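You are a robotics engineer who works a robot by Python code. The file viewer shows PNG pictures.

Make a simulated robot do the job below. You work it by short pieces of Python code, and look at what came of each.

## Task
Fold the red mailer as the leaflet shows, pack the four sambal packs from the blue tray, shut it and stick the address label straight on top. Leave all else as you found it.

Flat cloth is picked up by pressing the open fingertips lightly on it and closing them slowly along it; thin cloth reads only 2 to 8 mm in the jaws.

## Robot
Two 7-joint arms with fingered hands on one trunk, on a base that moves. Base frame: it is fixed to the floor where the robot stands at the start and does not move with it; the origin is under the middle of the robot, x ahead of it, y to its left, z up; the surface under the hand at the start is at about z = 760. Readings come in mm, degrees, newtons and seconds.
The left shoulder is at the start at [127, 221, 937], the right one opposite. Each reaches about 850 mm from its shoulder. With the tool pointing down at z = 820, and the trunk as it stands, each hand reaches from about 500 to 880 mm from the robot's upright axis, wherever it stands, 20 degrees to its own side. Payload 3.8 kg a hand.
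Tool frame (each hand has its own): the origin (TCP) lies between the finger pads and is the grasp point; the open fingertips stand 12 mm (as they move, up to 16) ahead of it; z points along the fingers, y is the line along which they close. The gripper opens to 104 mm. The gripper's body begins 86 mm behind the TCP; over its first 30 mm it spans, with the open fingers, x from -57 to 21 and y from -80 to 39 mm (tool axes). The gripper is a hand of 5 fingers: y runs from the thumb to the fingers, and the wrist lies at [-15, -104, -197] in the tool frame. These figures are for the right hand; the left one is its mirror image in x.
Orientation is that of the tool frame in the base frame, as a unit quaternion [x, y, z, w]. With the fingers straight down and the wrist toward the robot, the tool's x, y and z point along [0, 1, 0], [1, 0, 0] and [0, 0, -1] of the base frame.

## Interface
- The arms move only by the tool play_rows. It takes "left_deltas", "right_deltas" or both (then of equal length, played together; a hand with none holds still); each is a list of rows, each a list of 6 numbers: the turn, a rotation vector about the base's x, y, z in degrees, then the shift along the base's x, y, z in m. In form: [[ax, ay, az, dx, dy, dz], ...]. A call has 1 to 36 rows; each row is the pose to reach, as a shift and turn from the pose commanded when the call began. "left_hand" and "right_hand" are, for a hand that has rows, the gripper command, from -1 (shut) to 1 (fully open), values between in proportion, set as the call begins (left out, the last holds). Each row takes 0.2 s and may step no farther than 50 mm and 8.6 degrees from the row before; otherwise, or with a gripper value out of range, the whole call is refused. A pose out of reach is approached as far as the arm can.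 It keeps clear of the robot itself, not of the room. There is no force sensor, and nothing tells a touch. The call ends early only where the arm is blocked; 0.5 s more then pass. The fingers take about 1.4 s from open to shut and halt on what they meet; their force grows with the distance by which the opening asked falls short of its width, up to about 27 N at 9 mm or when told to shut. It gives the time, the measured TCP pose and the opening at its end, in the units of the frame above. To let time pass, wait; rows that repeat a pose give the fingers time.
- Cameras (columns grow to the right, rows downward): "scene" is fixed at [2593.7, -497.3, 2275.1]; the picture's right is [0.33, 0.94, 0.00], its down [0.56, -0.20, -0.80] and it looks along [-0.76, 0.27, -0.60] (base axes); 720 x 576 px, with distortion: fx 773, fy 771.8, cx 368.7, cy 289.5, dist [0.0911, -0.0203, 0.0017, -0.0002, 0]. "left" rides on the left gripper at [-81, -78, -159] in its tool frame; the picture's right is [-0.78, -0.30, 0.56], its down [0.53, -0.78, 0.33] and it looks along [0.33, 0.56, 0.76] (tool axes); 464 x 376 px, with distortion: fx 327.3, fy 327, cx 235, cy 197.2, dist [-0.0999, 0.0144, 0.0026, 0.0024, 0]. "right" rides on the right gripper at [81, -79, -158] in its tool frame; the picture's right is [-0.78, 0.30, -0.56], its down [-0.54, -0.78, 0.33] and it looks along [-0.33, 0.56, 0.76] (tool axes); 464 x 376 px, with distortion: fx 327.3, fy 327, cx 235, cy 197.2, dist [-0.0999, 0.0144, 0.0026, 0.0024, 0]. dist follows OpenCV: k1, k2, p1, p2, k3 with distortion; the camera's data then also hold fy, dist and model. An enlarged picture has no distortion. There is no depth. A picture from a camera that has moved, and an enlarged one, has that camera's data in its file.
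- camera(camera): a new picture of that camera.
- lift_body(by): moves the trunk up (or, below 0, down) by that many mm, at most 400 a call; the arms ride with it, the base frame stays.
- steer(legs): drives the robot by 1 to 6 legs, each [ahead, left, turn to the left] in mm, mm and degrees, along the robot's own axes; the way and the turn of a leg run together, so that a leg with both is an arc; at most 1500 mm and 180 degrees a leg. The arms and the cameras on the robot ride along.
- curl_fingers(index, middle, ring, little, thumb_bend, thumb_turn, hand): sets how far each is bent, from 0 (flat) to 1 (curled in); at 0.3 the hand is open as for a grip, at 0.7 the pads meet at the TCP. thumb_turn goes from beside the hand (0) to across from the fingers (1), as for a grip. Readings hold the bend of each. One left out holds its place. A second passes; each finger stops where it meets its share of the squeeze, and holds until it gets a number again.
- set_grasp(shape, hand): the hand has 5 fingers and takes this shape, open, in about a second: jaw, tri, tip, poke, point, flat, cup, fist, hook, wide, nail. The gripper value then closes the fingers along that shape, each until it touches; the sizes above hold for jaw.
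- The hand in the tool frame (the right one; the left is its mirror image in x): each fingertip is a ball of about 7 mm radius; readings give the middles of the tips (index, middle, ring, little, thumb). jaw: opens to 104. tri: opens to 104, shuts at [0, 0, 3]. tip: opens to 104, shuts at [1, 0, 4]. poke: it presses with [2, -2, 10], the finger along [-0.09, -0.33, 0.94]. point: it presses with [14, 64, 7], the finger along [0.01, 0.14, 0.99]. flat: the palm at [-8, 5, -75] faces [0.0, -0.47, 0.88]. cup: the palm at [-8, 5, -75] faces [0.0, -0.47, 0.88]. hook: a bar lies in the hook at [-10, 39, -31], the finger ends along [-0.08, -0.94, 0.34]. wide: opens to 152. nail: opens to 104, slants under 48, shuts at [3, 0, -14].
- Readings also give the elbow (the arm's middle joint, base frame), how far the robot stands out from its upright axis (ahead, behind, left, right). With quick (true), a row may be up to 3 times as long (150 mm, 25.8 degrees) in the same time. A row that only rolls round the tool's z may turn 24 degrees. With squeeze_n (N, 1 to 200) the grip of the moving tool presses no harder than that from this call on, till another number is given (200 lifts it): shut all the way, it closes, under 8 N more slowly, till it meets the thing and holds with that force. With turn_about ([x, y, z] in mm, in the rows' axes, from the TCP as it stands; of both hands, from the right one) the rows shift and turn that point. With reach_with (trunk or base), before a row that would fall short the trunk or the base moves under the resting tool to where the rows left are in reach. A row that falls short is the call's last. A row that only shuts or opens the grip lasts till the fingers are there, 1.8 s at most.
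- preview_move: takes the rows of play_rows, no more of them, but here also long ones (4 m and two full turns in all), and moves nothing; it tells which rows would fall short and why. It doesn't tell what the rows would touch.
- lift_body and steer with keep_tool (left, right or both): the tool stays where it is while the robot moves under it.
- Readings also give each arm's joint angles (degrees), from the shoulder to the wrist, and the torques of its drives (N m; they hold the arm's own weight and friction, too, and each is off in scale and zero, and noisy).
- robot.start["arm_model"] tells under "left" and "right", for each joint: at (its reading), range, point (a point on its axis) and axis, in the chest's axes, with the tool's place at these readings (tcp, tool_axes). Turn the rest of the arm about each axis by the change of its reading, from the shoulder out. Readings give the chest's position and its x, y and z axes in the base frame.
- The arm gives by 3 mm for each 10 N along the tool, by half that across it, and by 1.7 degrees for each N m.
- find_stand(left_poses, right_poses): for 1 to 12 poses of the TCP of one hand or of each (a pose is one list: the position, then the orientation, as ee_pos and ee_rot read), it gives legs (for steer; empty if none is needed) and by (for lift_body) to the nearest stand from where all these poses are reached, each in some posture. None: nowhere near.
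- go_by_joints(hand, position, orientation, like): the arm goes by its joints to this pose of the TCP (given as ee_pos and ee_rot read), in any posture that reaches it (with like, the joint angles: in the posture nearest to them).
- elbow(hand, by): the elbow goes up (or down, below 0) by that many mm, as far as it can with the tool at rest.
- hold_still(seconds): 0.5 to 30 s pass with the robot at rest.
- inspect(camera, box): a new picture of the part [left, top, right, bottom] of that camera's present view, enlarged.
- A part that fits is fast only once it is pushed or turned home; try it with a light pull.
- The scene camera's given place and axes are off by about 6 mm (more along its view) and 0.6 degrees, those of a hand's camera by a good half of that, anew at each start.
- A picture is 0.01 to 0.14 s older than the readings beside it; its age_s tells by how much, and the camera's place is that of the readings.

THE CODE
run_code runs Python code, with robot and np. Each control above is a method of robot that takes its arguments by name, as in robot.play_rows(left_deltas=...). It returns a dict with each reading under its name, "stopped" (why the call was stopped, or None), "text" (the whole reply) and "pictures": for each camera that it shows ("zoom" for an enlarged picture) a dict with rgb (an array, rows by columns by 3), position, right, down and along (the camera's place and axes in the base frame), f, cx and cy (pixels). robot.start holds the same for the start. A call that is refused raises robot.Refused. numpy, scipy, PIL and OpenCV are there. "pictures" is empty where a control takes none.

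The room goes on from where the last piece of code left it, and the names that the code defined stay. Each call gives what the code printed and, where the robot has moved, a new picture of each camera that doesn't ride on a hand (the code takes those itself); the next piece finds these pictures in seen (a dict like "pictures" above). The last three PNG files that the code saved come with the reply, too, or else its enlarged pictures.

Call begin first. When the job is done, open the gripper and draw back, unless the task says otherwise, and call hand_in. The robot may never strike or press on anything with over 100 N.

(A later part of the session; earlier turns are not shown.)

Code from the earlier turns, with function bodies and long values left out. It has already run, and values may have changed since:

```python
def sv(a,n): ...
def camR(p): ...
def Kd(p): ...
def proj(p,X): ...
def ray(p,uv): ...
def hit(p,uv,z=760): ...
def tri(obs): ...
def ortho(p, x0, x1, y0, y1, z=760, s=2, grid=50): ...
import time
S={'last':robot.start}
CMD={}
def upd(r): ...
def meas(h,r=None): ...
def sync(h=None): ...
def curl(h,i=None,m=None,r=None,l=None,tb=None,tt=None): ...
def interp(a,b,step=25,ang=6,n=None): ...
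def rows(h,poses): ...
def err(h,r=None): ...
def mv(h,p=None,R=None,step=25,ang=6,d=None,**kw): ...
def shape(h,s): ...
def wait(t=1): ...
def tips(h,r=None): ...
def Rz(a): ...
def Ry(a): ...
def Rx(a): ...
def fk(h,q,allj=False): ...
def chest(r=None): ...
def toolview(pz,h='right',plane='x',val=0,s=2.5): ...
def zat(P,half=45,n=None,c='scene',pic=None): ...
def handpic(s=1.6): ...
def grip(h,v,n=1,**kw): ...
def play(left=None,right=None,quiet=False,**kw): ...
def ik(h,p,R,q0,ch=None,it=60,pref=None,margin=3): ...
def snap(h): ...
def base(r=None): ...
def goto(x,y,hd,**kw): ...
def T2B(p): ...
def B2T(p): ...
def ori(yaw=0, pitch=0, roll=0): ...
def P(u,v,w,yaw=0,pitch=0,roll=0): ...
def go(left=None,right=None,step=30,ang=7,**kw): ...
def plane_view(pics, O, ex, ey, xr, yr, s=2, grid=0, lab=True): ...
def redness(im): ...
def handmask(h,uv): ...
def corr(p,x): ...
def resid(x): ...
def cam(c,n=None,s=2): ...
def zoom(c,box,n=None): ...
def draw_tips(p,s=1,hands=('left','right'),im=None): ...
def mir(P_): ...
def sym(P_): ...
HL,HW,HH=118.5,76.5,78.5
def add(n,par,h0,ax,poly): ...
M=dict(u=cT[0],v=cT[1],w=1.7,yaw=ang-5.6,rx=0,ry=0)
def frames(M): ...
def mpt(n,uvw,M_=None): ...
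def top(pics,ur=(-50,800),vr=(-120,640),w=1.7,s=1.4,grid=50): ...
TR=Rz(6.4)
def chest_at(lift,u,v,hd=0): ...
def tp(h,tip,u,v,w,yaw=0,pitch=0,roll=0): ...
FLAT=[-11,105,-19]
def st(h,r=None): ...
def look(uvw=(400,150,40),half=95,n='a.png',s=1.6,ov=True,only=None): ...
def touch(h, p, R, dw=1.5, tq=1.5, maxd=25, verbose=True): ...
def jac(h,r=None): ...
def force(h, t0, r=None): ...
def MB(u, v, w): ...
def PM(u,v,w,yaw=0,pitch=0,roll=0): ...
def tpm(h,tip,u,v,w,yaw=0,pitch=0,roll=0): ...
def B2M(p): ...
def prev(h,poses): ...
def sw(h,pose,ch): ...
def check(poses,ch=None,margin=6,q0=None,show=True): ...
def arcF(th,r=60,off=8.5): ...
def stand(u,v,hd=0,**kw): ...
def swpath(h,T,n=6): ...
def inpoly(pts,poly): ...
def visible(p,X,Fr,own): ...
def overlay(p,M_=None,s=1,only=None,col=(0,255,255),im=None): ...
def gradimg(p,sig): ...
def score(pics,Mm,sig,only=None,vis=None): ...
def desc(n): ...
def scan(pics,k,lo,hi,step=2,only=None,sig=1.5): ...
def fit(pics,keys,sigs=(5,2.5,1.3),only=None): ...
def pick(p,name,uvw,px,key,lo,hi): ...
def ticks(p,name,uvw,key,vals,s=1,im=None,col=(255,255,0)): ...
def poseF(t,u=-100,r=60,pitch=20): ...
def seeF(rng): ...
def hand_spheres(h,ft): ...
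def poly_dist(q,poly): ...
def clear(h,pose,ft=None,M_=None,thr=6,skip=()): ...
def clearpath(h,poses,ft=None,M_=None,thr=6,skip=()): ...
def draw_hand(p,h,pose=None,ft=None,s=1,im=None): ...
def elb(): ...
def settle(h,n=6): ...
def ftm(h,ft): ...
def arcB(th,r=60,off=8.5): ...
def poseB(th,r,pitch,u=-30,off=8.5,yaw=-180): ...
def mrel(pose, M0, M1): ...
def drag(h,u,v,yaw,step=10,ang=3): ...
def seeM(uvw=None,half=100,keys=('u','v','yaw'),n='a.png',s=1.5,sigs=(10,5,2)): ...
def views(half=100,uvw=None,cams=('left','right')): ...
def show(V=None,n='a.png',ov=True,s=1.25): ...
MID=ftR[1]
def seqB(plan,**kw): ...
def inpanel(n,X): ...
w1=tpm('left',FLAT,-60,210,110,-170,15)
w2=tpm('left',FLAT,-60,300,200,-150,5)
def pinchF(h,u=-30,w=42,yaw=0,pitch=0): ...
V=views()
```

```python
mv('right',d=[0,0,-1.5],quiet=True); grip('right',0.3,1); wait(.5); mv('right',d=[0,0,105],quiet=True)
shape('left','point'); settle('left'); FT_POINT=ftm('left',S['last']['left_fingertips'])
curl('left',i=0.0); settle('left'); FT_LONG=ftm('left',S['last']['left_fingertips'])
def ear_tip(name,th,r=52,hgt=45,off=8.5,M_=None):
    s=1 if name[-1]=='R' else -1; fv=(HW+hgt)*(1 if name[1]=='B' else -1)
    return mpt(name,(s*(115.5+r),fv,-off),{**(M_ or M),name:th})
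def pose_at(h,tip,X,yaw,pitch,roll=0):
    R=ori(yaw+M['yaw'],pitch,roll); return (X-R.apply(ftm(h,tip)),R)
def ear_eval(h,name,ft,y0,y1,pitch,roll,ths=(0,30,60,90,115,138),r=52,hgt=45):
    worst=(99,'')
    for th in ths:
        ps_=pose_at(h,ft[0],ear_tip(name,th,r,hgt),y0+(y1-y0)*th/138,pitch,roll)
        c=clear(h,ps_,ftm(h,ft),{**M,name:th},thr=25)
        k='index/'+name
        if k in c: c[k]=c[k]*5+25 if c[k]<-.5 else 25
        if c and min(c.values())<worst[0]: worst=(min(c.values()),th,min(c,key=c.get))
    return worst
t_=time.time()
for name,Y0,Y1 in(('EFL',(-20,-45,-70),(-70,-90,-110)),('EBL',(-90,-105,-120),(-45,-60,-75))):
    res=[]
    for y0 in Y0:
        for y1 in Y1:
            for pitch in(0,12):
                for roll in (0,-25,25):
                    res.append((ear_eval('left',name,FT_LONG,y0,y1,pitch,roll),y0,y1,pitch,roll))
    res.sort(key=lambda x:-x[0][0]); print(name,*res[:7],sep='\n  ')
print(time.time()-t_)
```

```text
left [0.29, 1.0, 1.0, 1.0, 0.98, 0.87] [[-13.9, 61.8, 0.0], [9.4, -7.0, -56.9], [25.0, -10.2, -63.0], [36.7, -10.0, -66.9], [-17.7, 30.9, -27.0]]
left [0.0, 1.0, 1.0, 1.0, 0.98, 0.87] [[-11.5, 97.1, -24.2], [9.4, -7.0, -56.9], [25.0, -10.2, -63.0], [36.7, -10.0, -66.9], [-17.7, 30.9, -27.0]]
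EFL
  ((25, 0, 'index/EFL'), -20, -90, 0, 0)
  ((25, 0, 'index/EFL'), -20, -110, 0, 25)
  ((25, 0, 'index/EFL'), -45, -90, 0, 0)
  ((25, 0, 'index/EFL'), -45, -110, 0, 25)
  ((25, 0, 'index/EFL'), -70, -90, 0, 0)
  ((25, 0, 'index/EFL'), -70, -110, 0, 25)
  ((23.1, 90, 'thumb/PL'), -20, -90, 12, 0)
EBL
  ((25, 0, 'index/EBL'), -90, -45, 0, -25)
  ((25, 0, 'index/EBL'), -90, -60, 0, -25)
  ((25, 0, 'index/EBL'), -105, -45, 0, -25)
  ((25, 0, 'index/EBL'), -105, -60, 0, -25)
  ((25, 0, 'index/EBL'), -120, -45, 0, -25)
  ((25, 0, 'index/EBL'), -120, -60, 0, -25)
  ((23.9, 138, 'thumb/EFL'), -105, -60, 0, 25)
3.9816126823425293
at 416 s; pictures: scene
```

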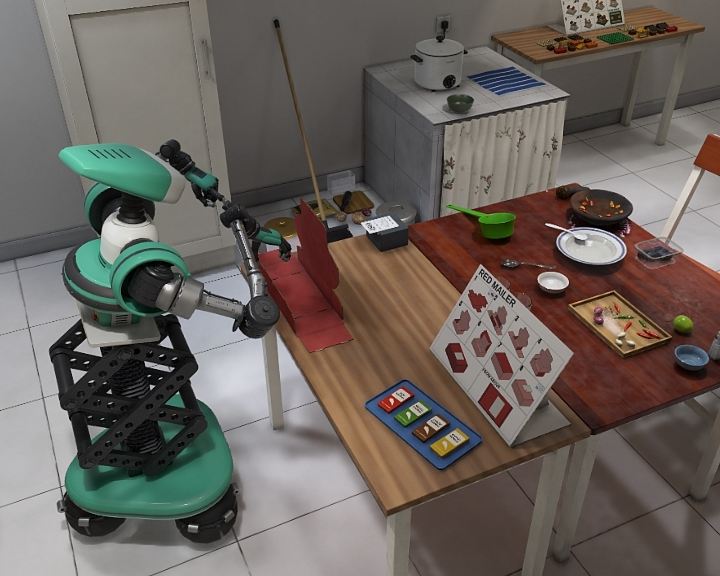

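```python
go(right=PM(60,-60,170,60,0),quiet=True); grip('right',1,1)
stand(235,-375,0); elb()
V=views(); fit(V,['u','v','yaw','B','F'],sigs=(3,1.5))
HOLD={}
def holdbase(h,u=35,v=-12,tq=11,yaw=90):
    sg=1 if h=='right' else -1
    pg=PM(sg*u,v,16,sg*yaw,1.0); up=(pg[0]+[0,0,110],pg[1])
    print('hold clear',clearpath(h,interp(CMD[h],up,15)+interp(up,pg,10),thr=8,skip=('base','table')))
    go(**{h:up},quiet=True); HOLD[h]=touch(h,*pg,dw=2,tq=tq,verbose=False); st(h)
holdbase('right')
def ear_path(h,name,ths,y0,y1,pitch,roll,ft=None,r=52,hgt=45,off=8.5):
    ft=FT_LONG if ft is None else ft
    return [pose_at(h,ft[0],ear_tip(name,th,r,hgt,off),y0+(y1-y0)*np.clip(th,0,150)/138,pitch,roll) for th in ths]
pe=ear_path('left','EBL',[-14],-92,-60,0,-20)[0]; pre=(pe[0]+TR.apply([-70,0,50]),pe[1])
print(clearpath('left',interp(CMD['left'],pre,15)+interp(pre,pe,8),thr=8))
prev('left',[pre,pe]+ear_path('left','EBL',[30,60,90,138],-92,-60,0,-20))
go(left=pre); go(left=pe,step=15); elb()
V=views(); show()
```

```text
base None [674.3, -545.1, 96.2] [546.0, 367.0, 518.0, 483.0]
stand [ 235.4 -374. ] -0.20000000000000284
elbows [-211.5 -323.3  142.6] [ 639.8 -109.6  205.6]
{'u': 242.8, 'v': 111.1, 'yaw': 0.6, 'B': 93.0, 'F': 89.6}
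hold clear {'wrist/DR': 2.4}
right cmd [277.9  99.5   6. ] err [-0.5 -0.7  6.4] [ 0.4  0.9 -0.2] tipw [11.4 10.9 15.1 33.4  9.4] tq [ 7.9  0.1  2.3  1.7 -0.1 -0.2 -0. ]
{}
left hand would fall short: row 1, 2 (row 1: the arm is stretched; short by 12.0 mm and 2.0 degrees; another posture of the arm reaches the last pose; with reach_with the robot looks for a place from which the rows are in reach)
STOP None | ['left hand out of reach, approached as far as the arm can: row 9 (row 9: the arm is stretched; short by 14.0 mm and 3.0 degrees)']
left err [  1.9 -12.5   7. ] [1.1 0.  2.3]
Traceback (most recent call last):
  File "code65", line 18, in <module>
    go(left=pre); go(left=pe,step=15); elb()
    ~~^^^^^^^^^^
  File "code15", line 12, in go
    return play(**{k:interp(CMD[k],T[k],n=n) for k in T},**kw)
  File "code12", line 15, in play
    raise RuntimeError('move ended short')
RuntimeError: move ended short
at 429 s; pictures: scene, 484_zoom.png
```

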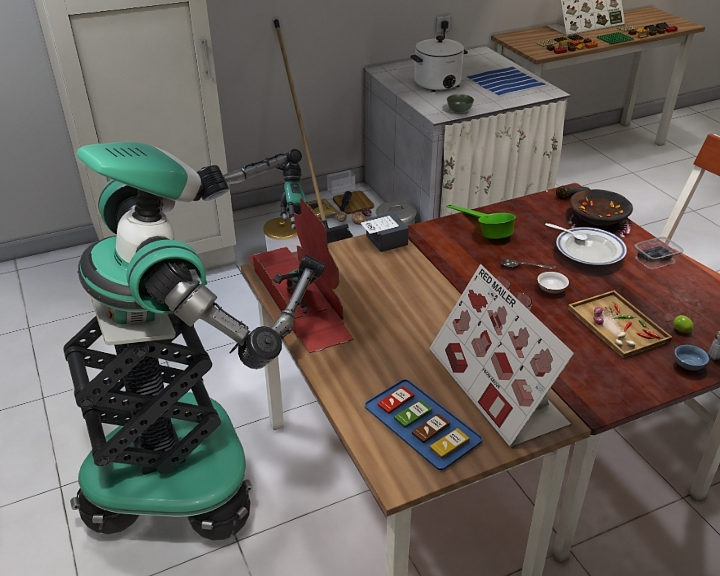

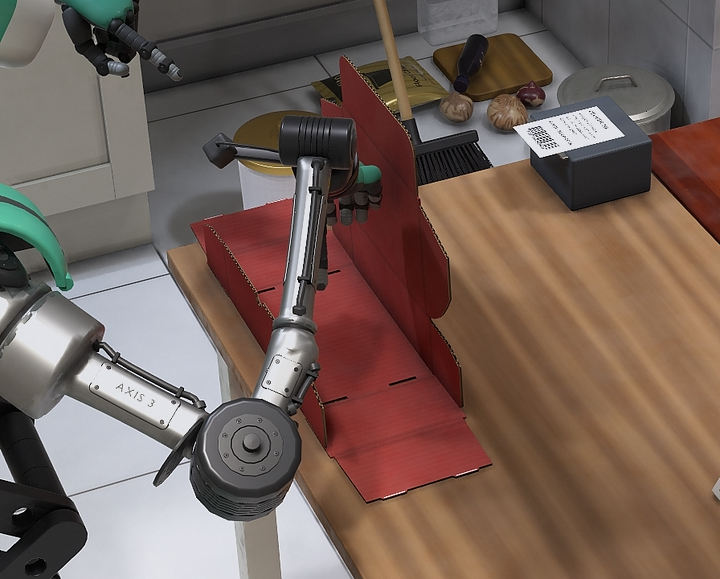

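```python
EP=dict(y0=-80,y1=-60,pitch=0,roll=-15)
print(ear_eval('left','EBL',FT_LONG,-80,-60,0,-15))
pe=ear_path('left','EBL',[-14],**EP)[0]; pre=(pe[0]+TR.apply([-45,-4,15]),pe[1])
print(clearpath('left',interp(CMD['left'],pre,15)+interp(pre,pe,8),thr=8),sw('left',pre,chest()),sw('left',pe,chest()))
go(left=pre,step=15); go(left=pe,step=12); elb()
tL=np.array(S['last']['left_joint torques'])
play(left=ear_path('left','EBL',range(-7,71,7),**EP)); print(force('left',tL))
M['EBL']=70; views(half=70); show(n='a.png')
play(left=ear_path('left','EBL',range(77,141,7),**EP)); print(force('left',tL))
M['EBL']=138; views(half=70); show(n='b.png')
```

```text
(25, 0, 'index/EBL')
{} 584.2016562732737 577.6446708889245
left [313.9 -18.2 795.6] err [-0.9  2.4 -0.8] [-0.3  0.3  0.1] q [  67.   36.  -32.   52.   86. -102.  -70.]
left [359.  -10.3 779.7] err [-0.   1.3 -1.7] [-0.3  0.5 -0.1] q [ 66.  34. -35.  55.  87. -97. -66.]
elbows [-134.9  -89.2  197.2] [ 606.6 -122.4  150.7]
left [391.6 -89.2 777.4] err [-3.6  2.1 -0.5] [-0.3 -0.2  1.7] q [ 42.  48. -26.  92.  91. -85. -42.]
[-3.9  5.3 -0.3]
left [461.3 -90.9 777.8] err [-1.3  2.1 -0.4] [-0.4 -0.1  0.5] q [ 39.  46. -28. 103.  82. -77. -24.]
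[-1.7  3.4  2.7]
at 441 s; pictures: scene, a.png, b.png
```

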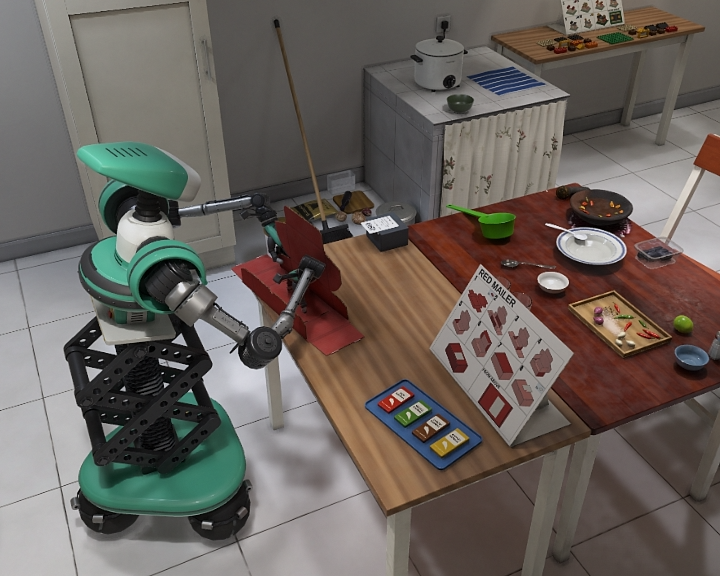

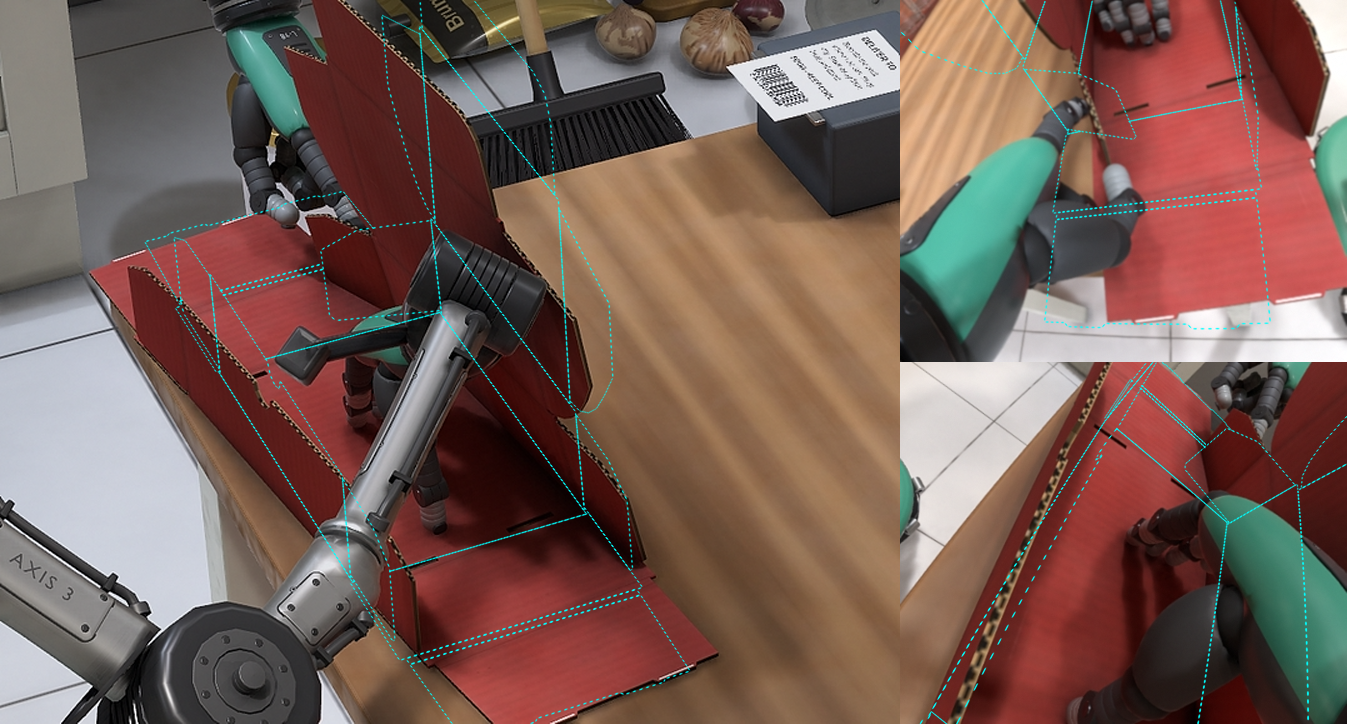

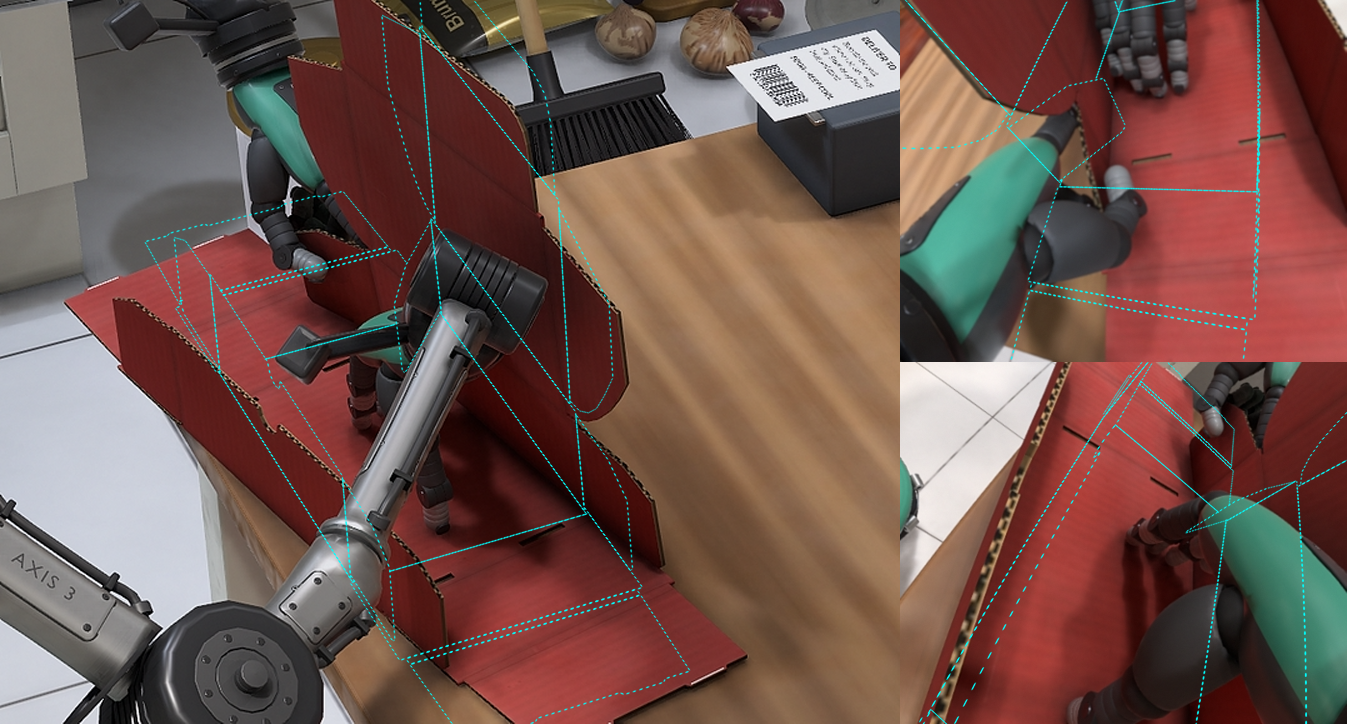

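```python
p0=CMD['left']; back=(p0[0]+TR.apply([-25,25,0]),p0[1]); go(left=back,step=8,quiet=True)
back2=(back[0]+TR.apply([-90,-5,35]),p0[1]); go(left=back2,step=15)
st('right'); print(force('right',HOLD['right']))
M.update(EBL=10,yaw=13,v=100,B=97); V=views(half=85)
fit(V,['u','v','yaw'],sigs=(10,5,2),only=['base','SR','IR','SL','IL','F','EFR','EFL']); fit(V,['B','EBL'],sigs=(6,3,1.5),only=desc('B')); show()
```

```text
left [345.9 -85.6 812.2] err [-0.2  0.3 -1. ] [-0.   0.   0.1] q [ 40.  53. -19.  92.  93. -85. -38.]
right cmd [277.9  99.5   6. ] err [-1.2 -0.3  7. ] [ 0.3  0.5 -0. ] tipw [11.6 11.1 15.2 33.6 10. ] tq [ 8.1  1.8  3.   0.5 -0.7 -0.3 -0. ]
[-0.7 -1.  12.7]
{'u': 277.1, 'v': 91.7, 'yaw': 13.0}
{'B': 98.0, 'EBL': 0.0}
at 447 s; pictures: scene, a.png
```

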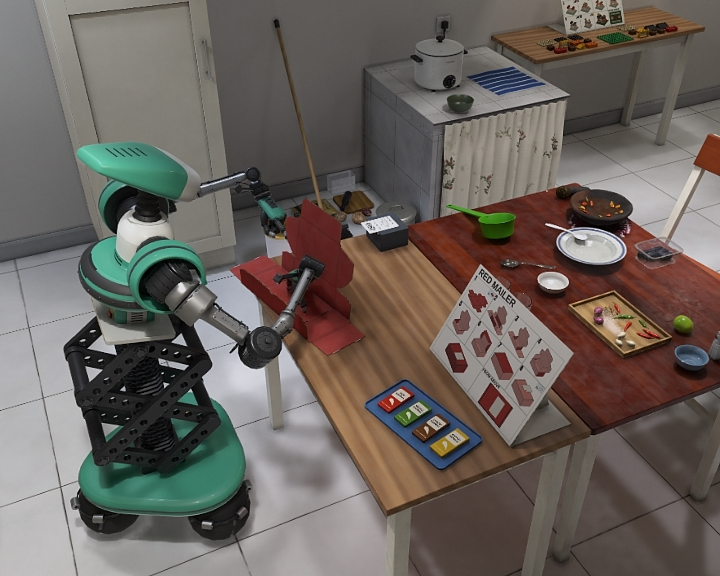

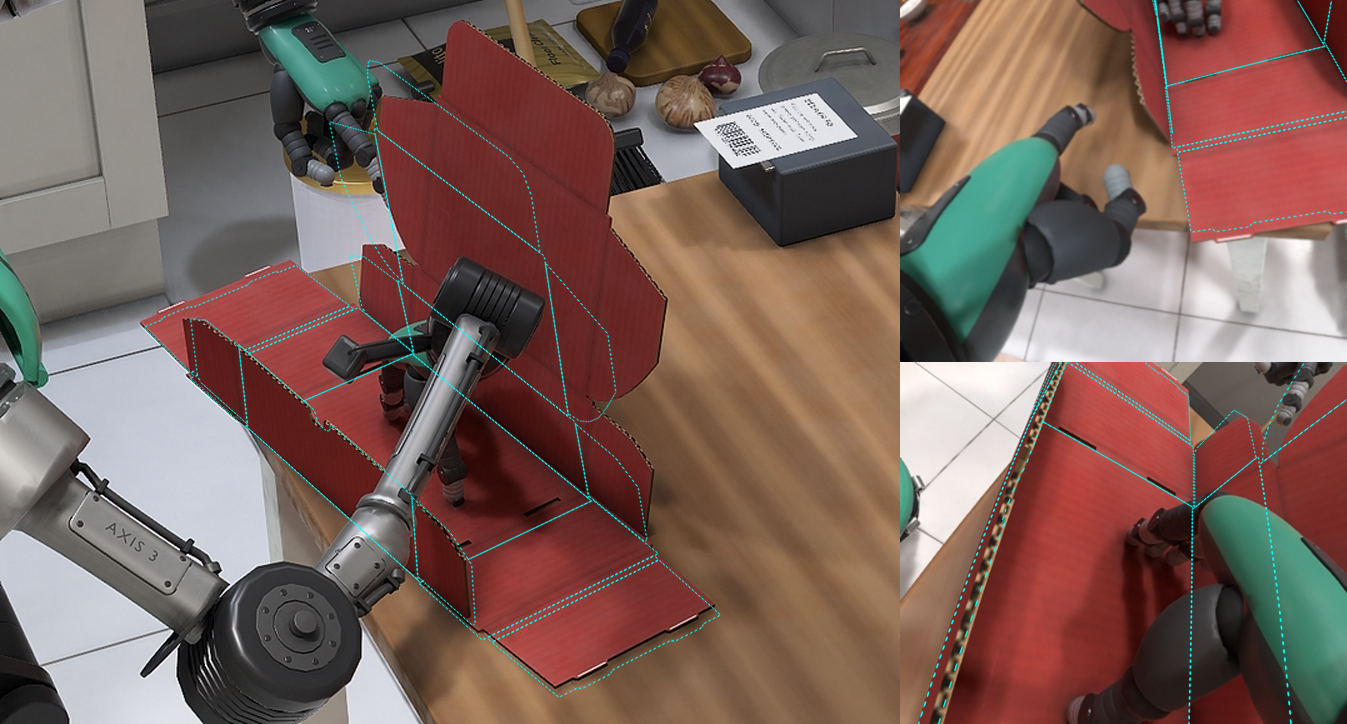

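```python
mv('right',d=[0,0,12],step=4,quiet=True); mv('right',d=TR.apply([5,-25,10]),step=6,quiet=True); mv('right',d=TR.apply([20,-30,110]),quiet=True)
go(right=PM(150,-110,190,50,0),left=PM(-290,-20,150,-70,0)); wait(.5)
M.update(B=88,u=270,v=93,yaw=13); V=views(half=85)
fit(V,['u','v','yaw'],sigs=(6,3,1.5),only=['base','SR','IR','SL','IL','F','EFR','EFL']); scan(V,'B',70,105,1); fit(V,['B','EBL','lid'],sigs=(3,1.5),only=desc('B')); show()
```

```text
left [ 395.1 -191.4  908.9] err [-1.8  1.7 -1.1] [-0.3  0.1 -0. ] q [  3.  70.  21. 135.  94. -76. -18.]
right [ 840.9 -131.7  951. ] err [-0.9 -0.1  1. ] [-0.2  0.4 -0.1] q [ 35.  88. -10. 132. 110. -66. -21.]
{'u': 270.4, 'v': 90.2, 'yaw': 13.4}
{'B': 82.5, 'EBL': 1.6, 'lid': -2.1}
at 456 s; pictures: scene, a.png
```

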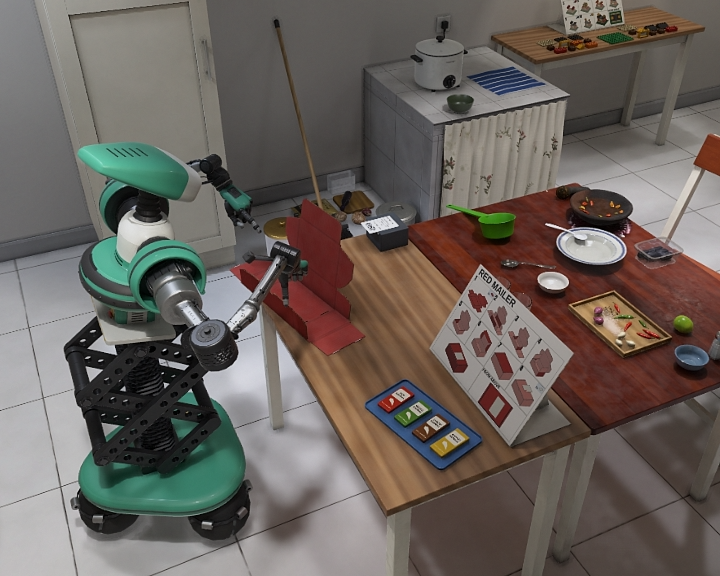

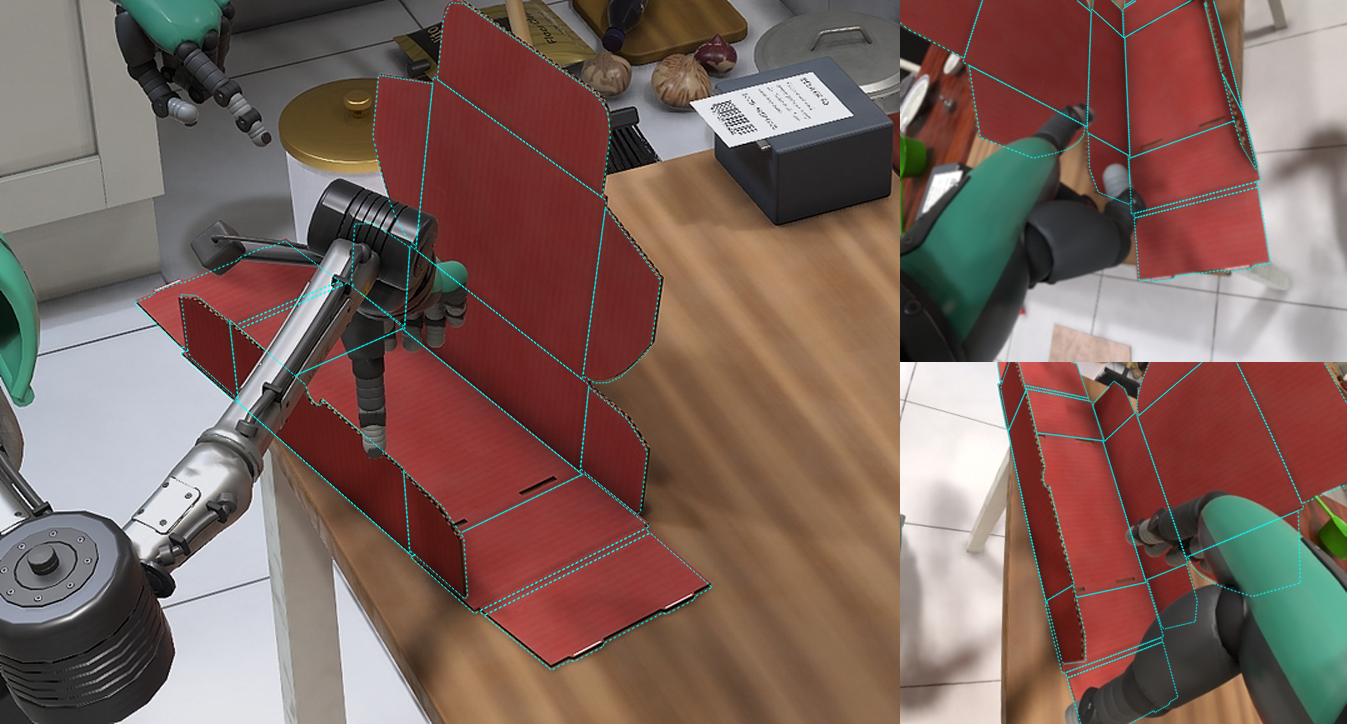

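```python
shape('right','wide'); settle('right')
def holdbase(h,u=32,v=-22,tq=22,yaw=90,w0=0,pitch=.7):
    sg=1 if h=='right' else -1
    pg=PM(sg*u,v,w0,sg*yaw,pitch); up=(pg[0]+[0,0,125],pg[1])
    print('hold clear',clearpath(h,interp(CMD[h],up,15)+interp(up,pg,10),thr=8,skip=('base','table','SR','SL')))
    go(**{h:up},quiet=True); HOLD[h]=touch(h,*pg,dw=2.5,tq=tq,maxd=32,verbose=False); st(h); print(force(h,HOLD[h]))
holdbase('right',yaw=82)
EP=dict(y0=-88,y1=-65,pitch=0,roll=-15,r=56,hgt=42)
pe=ear_path('left','EBL',[-14],**EP)[0]; pre=(pe[0]+TR.apply([-55,-10,20]),pe[1])
print(clearpath('left',interp(CMD['left'],pre,15)+interp(pre,pe,8),thr=8),sw('left',pre,chest()),sw('left',pe,chest()))
go(left=pre,quiet=True); go(left=pe,step=12,quiet=True)
tL=np.array(S['last']['left_joint torques']); Mref=dict(M)
for a,b,n in[(-7,22,'a.png'),(28,50,'b.png')]:
    M0=dict(M); M.update(Mref); L=ear_path('left','EBL',range(a,b,7),**EP); M.update(M0)
    play(left=L); print(force('left',tL)); V=views(half=70); M['EBL']=b*.7
    fit(V,['u','v','yaw'],sigs=(3,1.5),only=['base','SR','IR','SL','IL','F','EFR','EFL']); scan(V[:1],'B',75,110,1,only=['lid','tuck','DL','DR']); print(M['B'],scan(V,'EBL',0,70,2)); show(n=n)
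```

```text
right [0.14, 0.16, 0.13, 0.02, 0.0, 1.0] [[6.4, 82.5, -14.3], [-11.1, 83.1, -13.1], [-28.1, 84.0, -16.9], [-44.9, 74.8, -34.9], [0.0, -82.6, -15.5]]
hold clear {}
right cmd [306.6  76.2 -17.5] err [-0.6  1.3 11.4] [ 0.8  0.5 -0.2] tipw [ 9.7  9.7 12.9 30.5  8.5] tq [ 2.5  2.6  0.  -0.9 -1.1 -0.3 -0.2]
[ 2.4 -0.5 22.5]
{} 518.0367515395827 513.4148684362254
left [ 382.  -108.9  778.1] err [-1.   0.2 -0.5] [0.1 0.2 0.1] q [ 39.  51. -25.  94.  93. -86. -46.]
[ 0.7  0.9 -0.3]
{'u': 269.6, 'v': 91.0, 'yaw': 13.3}
94.0 14.0
left [ 403.  -132.9  779.9] err [-3.   2.2 -1.9] [-0.5 -0.1  1.7] q [ 32.  57. -23. 105.  94. -78. -36.]
[-4.7  7.  -0.2]
{'u': 270.3, 'v': 89.9, 'yaw': 13.5}
107.0 16.0
at 476 s; pictures: scene, a.png, b.png
```

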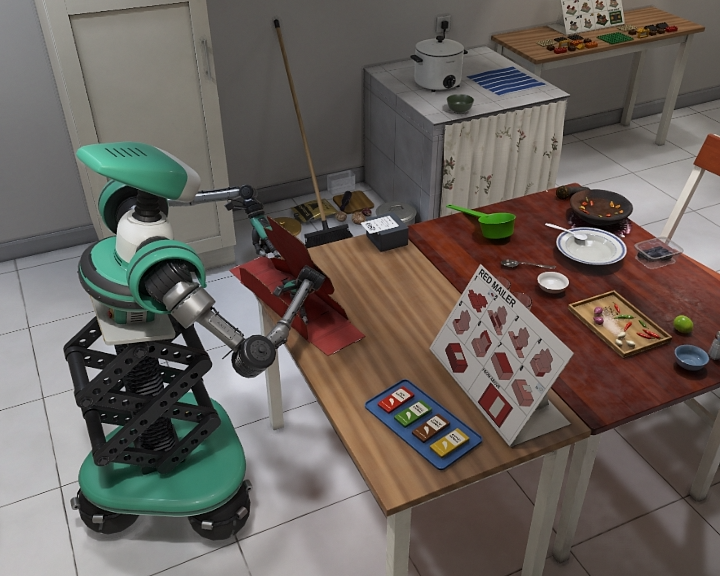

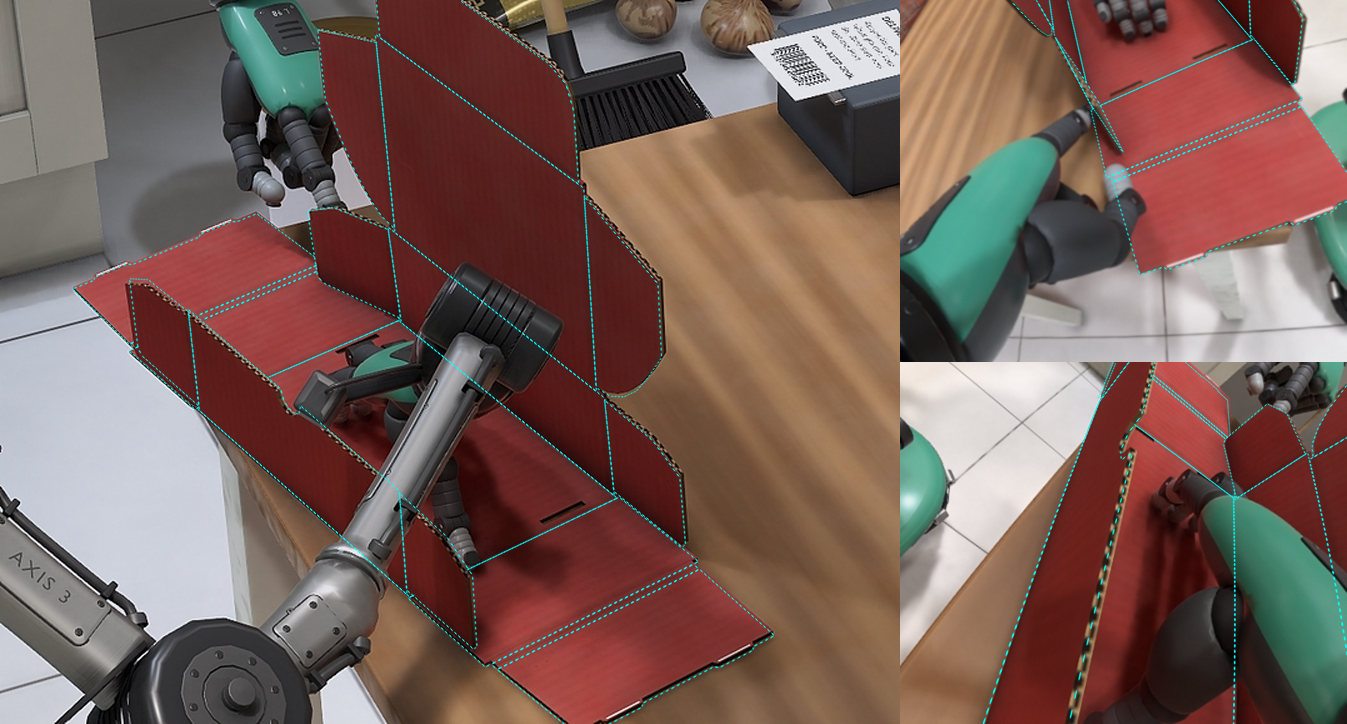

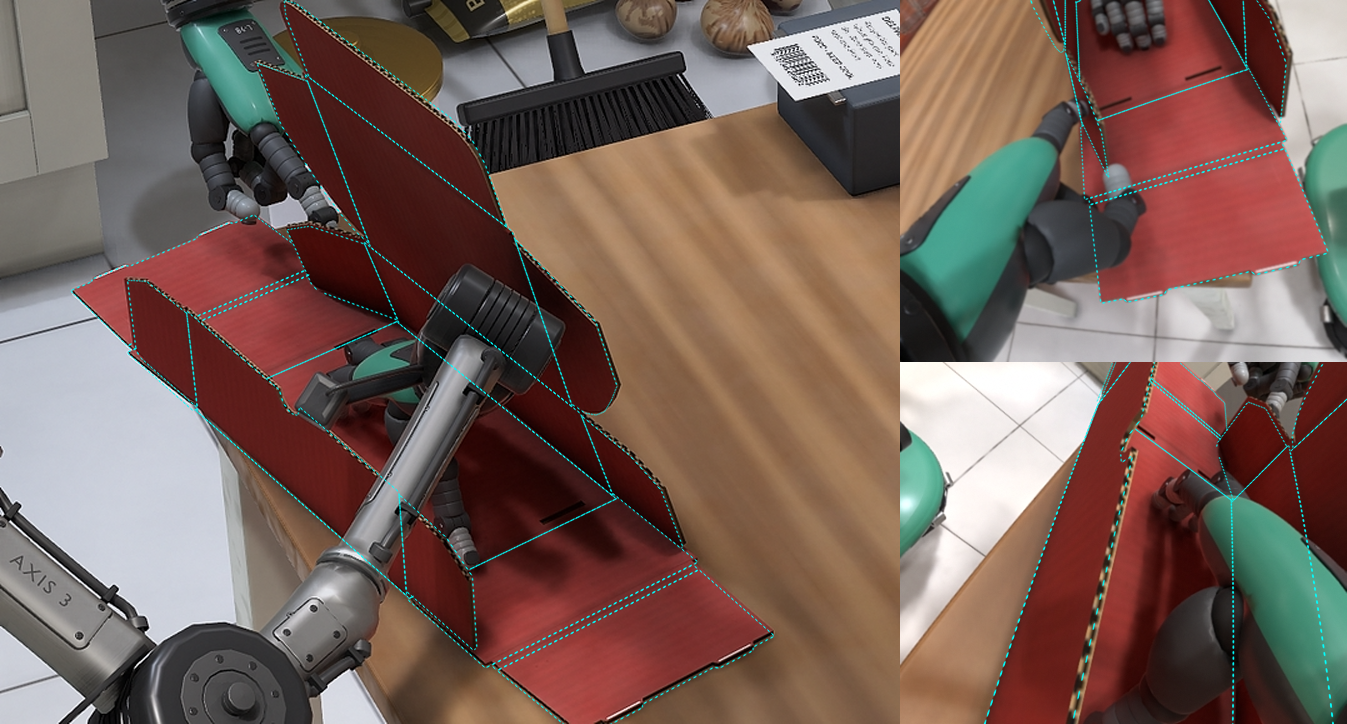

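```python
M.update(Mref); play(left=ear_path('left','EBL',[40,30,20,10,0,-10,-18],**EP)); wait(.5)
V=views(half=70); scan(V[:1],'B',75,110,1,only=['lid','tuck','DL','DR']); print(M['B'],scan(V,'EBL',-4,30,2))
M['B']=min(M['B'],91); Mref=dict(M); res=[]
for y0 in(-100,-110):
  for y1 in (-50,-65):
    for pitch in(-8,-15,-22):
      for roll in(0,-15,-30,15):
        worst=(99,)
        for th in(0,30,60,90,115,138):
            ps_=pose_at('left',FT_LONG[0],ear_tip('EBL',th,58,17),y0+(y1-y0)*th/138,pitch,roll); c=clear('left',ps_,ftm('left',FT_LONG),{**M,'EBL':th},thr=25)
            c={k:v for k,v in c.items() if not k.startswith('index/') or k[6:] in('DL','lid','B','EFL')}
            if c and min(c.values())<worst[0]: worst=(min(c.values()),th,min(c,key=c.get))
        res.append((worst,y0,y1,pitch,roll))
res.sort(key=lambda x:-x[0][0]); print(*res[:10],sep='\n')
```

```text
left [372.6 -66.2 771.9] err [-0.1  0.8 -1.8] [0.1 0.1 0.1] q [ 50.  44. -30.  79.  91. -91. -53.]
96.0 6.0
((99,), -100, -50, -15, 0)
((99,), -100, -50, -15, -15)
((99,), -100, -65, -15, 15)
((99,), -110, -50, -15, 0)
((99,), -110, -50, -15, -15)
((99,), -110, -65, -15, 15)
((24.2, 138, 'thumb/EFL'), -110, -50, -22, 15)
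((23.6, 115, 'thumb/EFL'), -100, -50, -22, 15)
((23.5, 138, 'palm/DL'), -100, -65, -22, 15)
((23.5, 138, 'palm/DL'), -110, -65, -22, 15)
at 478 s; pictures: scene, 548_zoom.png
```

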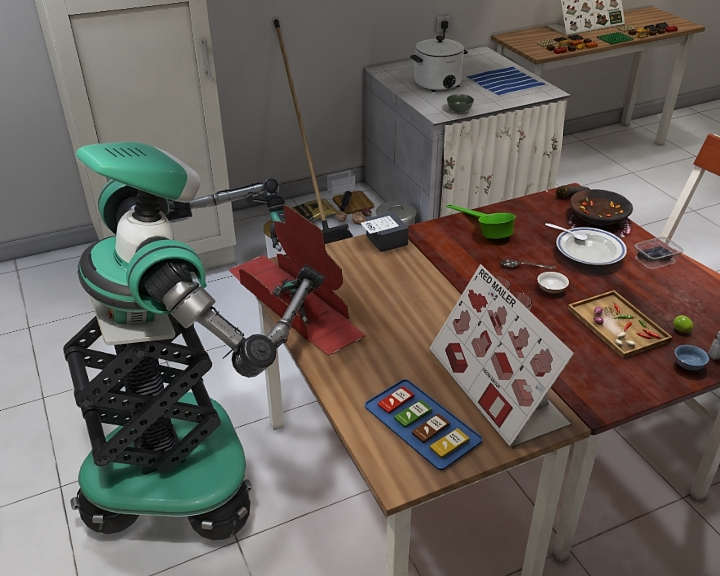

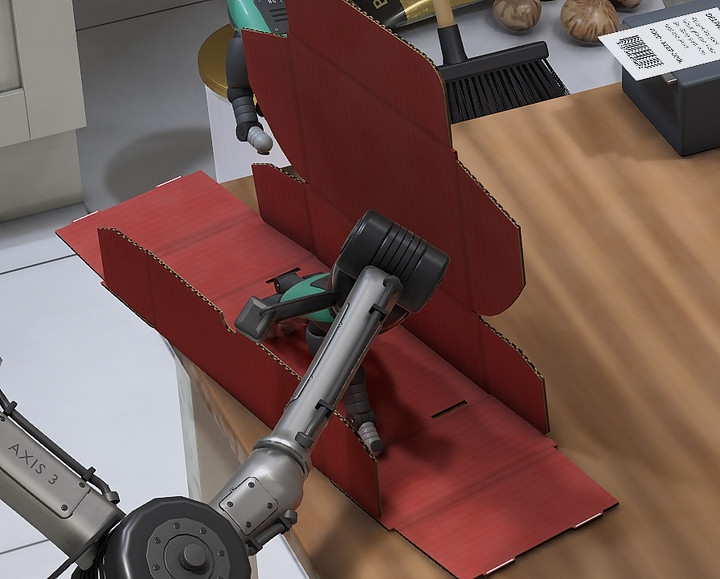

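```python
EP=dict(y0=-105,y1=-52,pitch=-15,roll=-5,r=57,hgt=16)
pe=ear_path('left','EBL',[-16],**EP)[0]; print(clearpath('left',interp(CMD['left'],pe,8),None,{**M,'B':96,'EBL':6},thr=8),sw('left',pe,chest()))
go(left=pe,step=10); tL=np.array(S['last']['left_joint torques'])
def withM(M1,f):
    M0=dict(M); M.update(M1)
    try: return f()
    finally: M.update(M0)
BASEP=['base','SR','IR','SL','IL','F','EFR','EFL']
for a,b,n in[(-7,43,'a.png'),(49,85,'b.png')]:
    play(left=withM(Mref,lambda:ear_path('left','EBL',range(a,b,7),**EP))); print(force('left',tL)); V=views(half=70); M['EBL']=b*.8
    fit(V,['u','v','yaw'],sigs=(3,1.5),only=BASEP); scan(V[:1],'B',75,110,1,only=['lid','tuck','DL','DR']); print(M['B'],scan(V,'EBL',b-40,b+10,2)); show(n=n)
    if M['B']>101: break
```

```text
{} 521.6150006170009
left [363.7 -38.8 778.1] err [-1.   0.7 -0.8] [0.1 0.4 0. ] q [ 62.  40. -41.  78.  78. -97. -66.]
left [ 390.1 -118.6  776.1] err [-0.7 -0.1 -1.8] [-0.1  0.1  0.3] q [ 45.  52. -34. 105.  79. -88. -40.]
[-0.6  0.1  1.8]
{'u': 270.0, 'v': 88.8, 'yaw': 13.8}
92.0 37.0
left [ 439.  -154.5  775.8] err [-2.3  1.3 -1.7] [0.  0.3 0.3] q [ 39.  56. -34. 119.  72. -82. -14.]
[-1.3 -1.   5.8]
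{'u': 269.9, 'v': 88.9, 'yaw': 13.7}
93.0 91.0
at 484 s; pictures: scene, a.png, b.png
```

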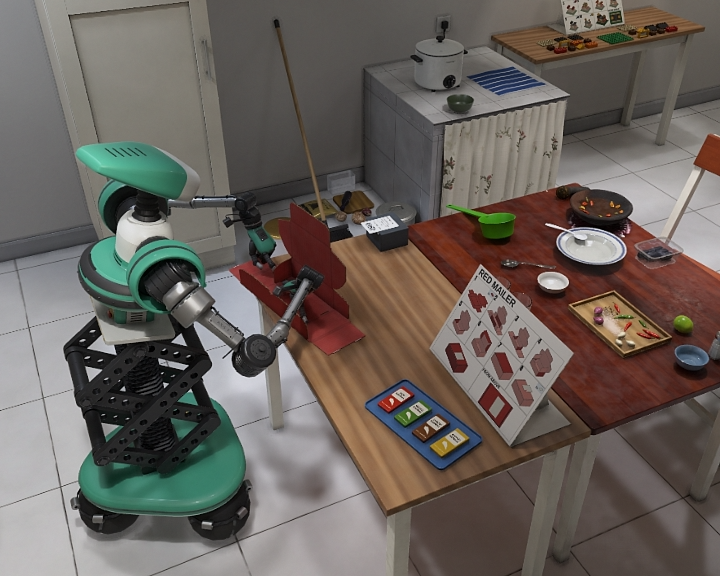

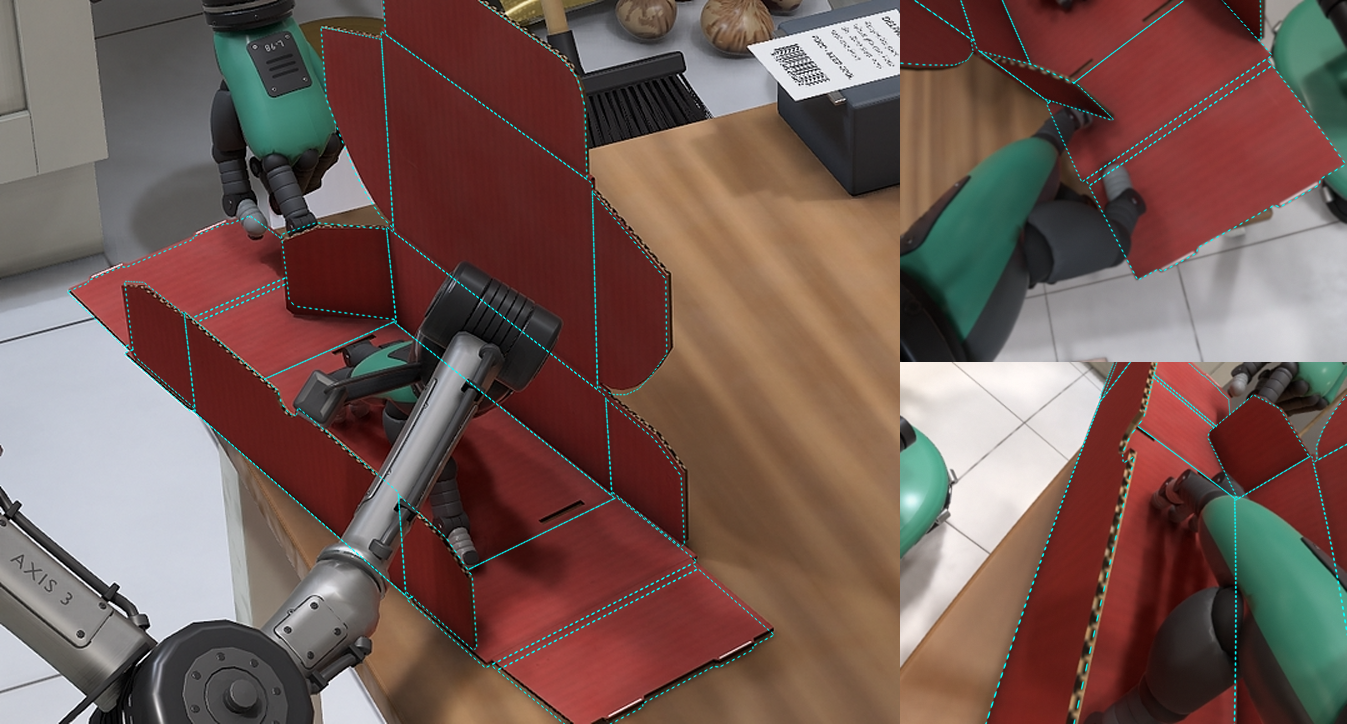

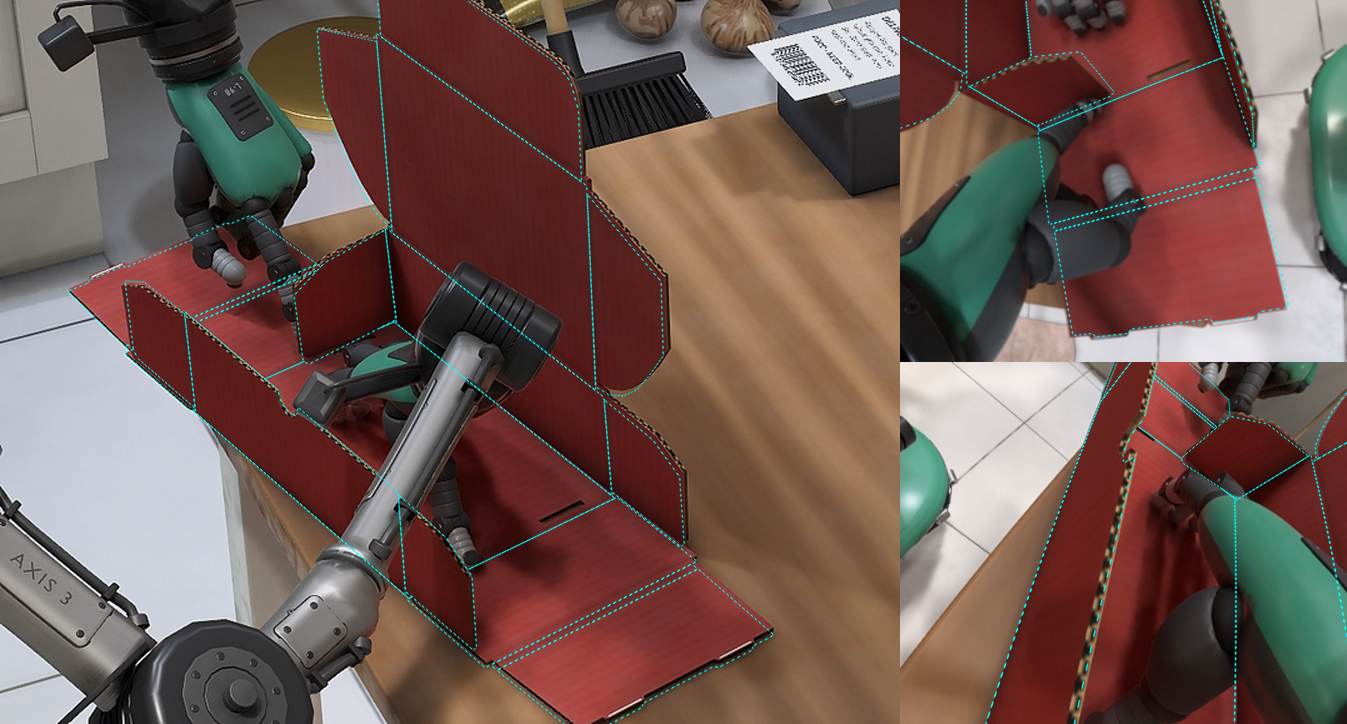

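```python
play(left=withM(Mref,lambda:ear_path('left','EBL',[91,98,105,112,119,127],**EP))); print(force('left',tL))
V=views(half=70); print(scan(V,'EBL',100,145,2)); show(n='a.png')
play(left=withM(Mref,lambda:ear_path('left','EBL',range(120,45,-10),**EP))); wait(.5)
V=views(half=70); scan(V[:1],'B',75,110,1,only=['lid','tuck','DL','DR']); print(M['B'],scan(V,'EBL',55,110,1)); show(n='b.png')
```

```text
left [ 495.7 -159.1  775.8] err [-1.4  0.2 -1.8] [-0.2 -0.  -0.1] q [ 39.  50. -38. 125.  59. -84.  11.]
[-2.5 -2.3  5.1]
126.0
left [ 398.3 -127.2  776.1] err [-0.7  0.8 -1.7] [-0.3  0.1 -0. ] q [ 44.  54. -35. 108.  79. -86. -36.]
90.0 87.0
at 489 s; pictures: scene, a.png, b.png
```

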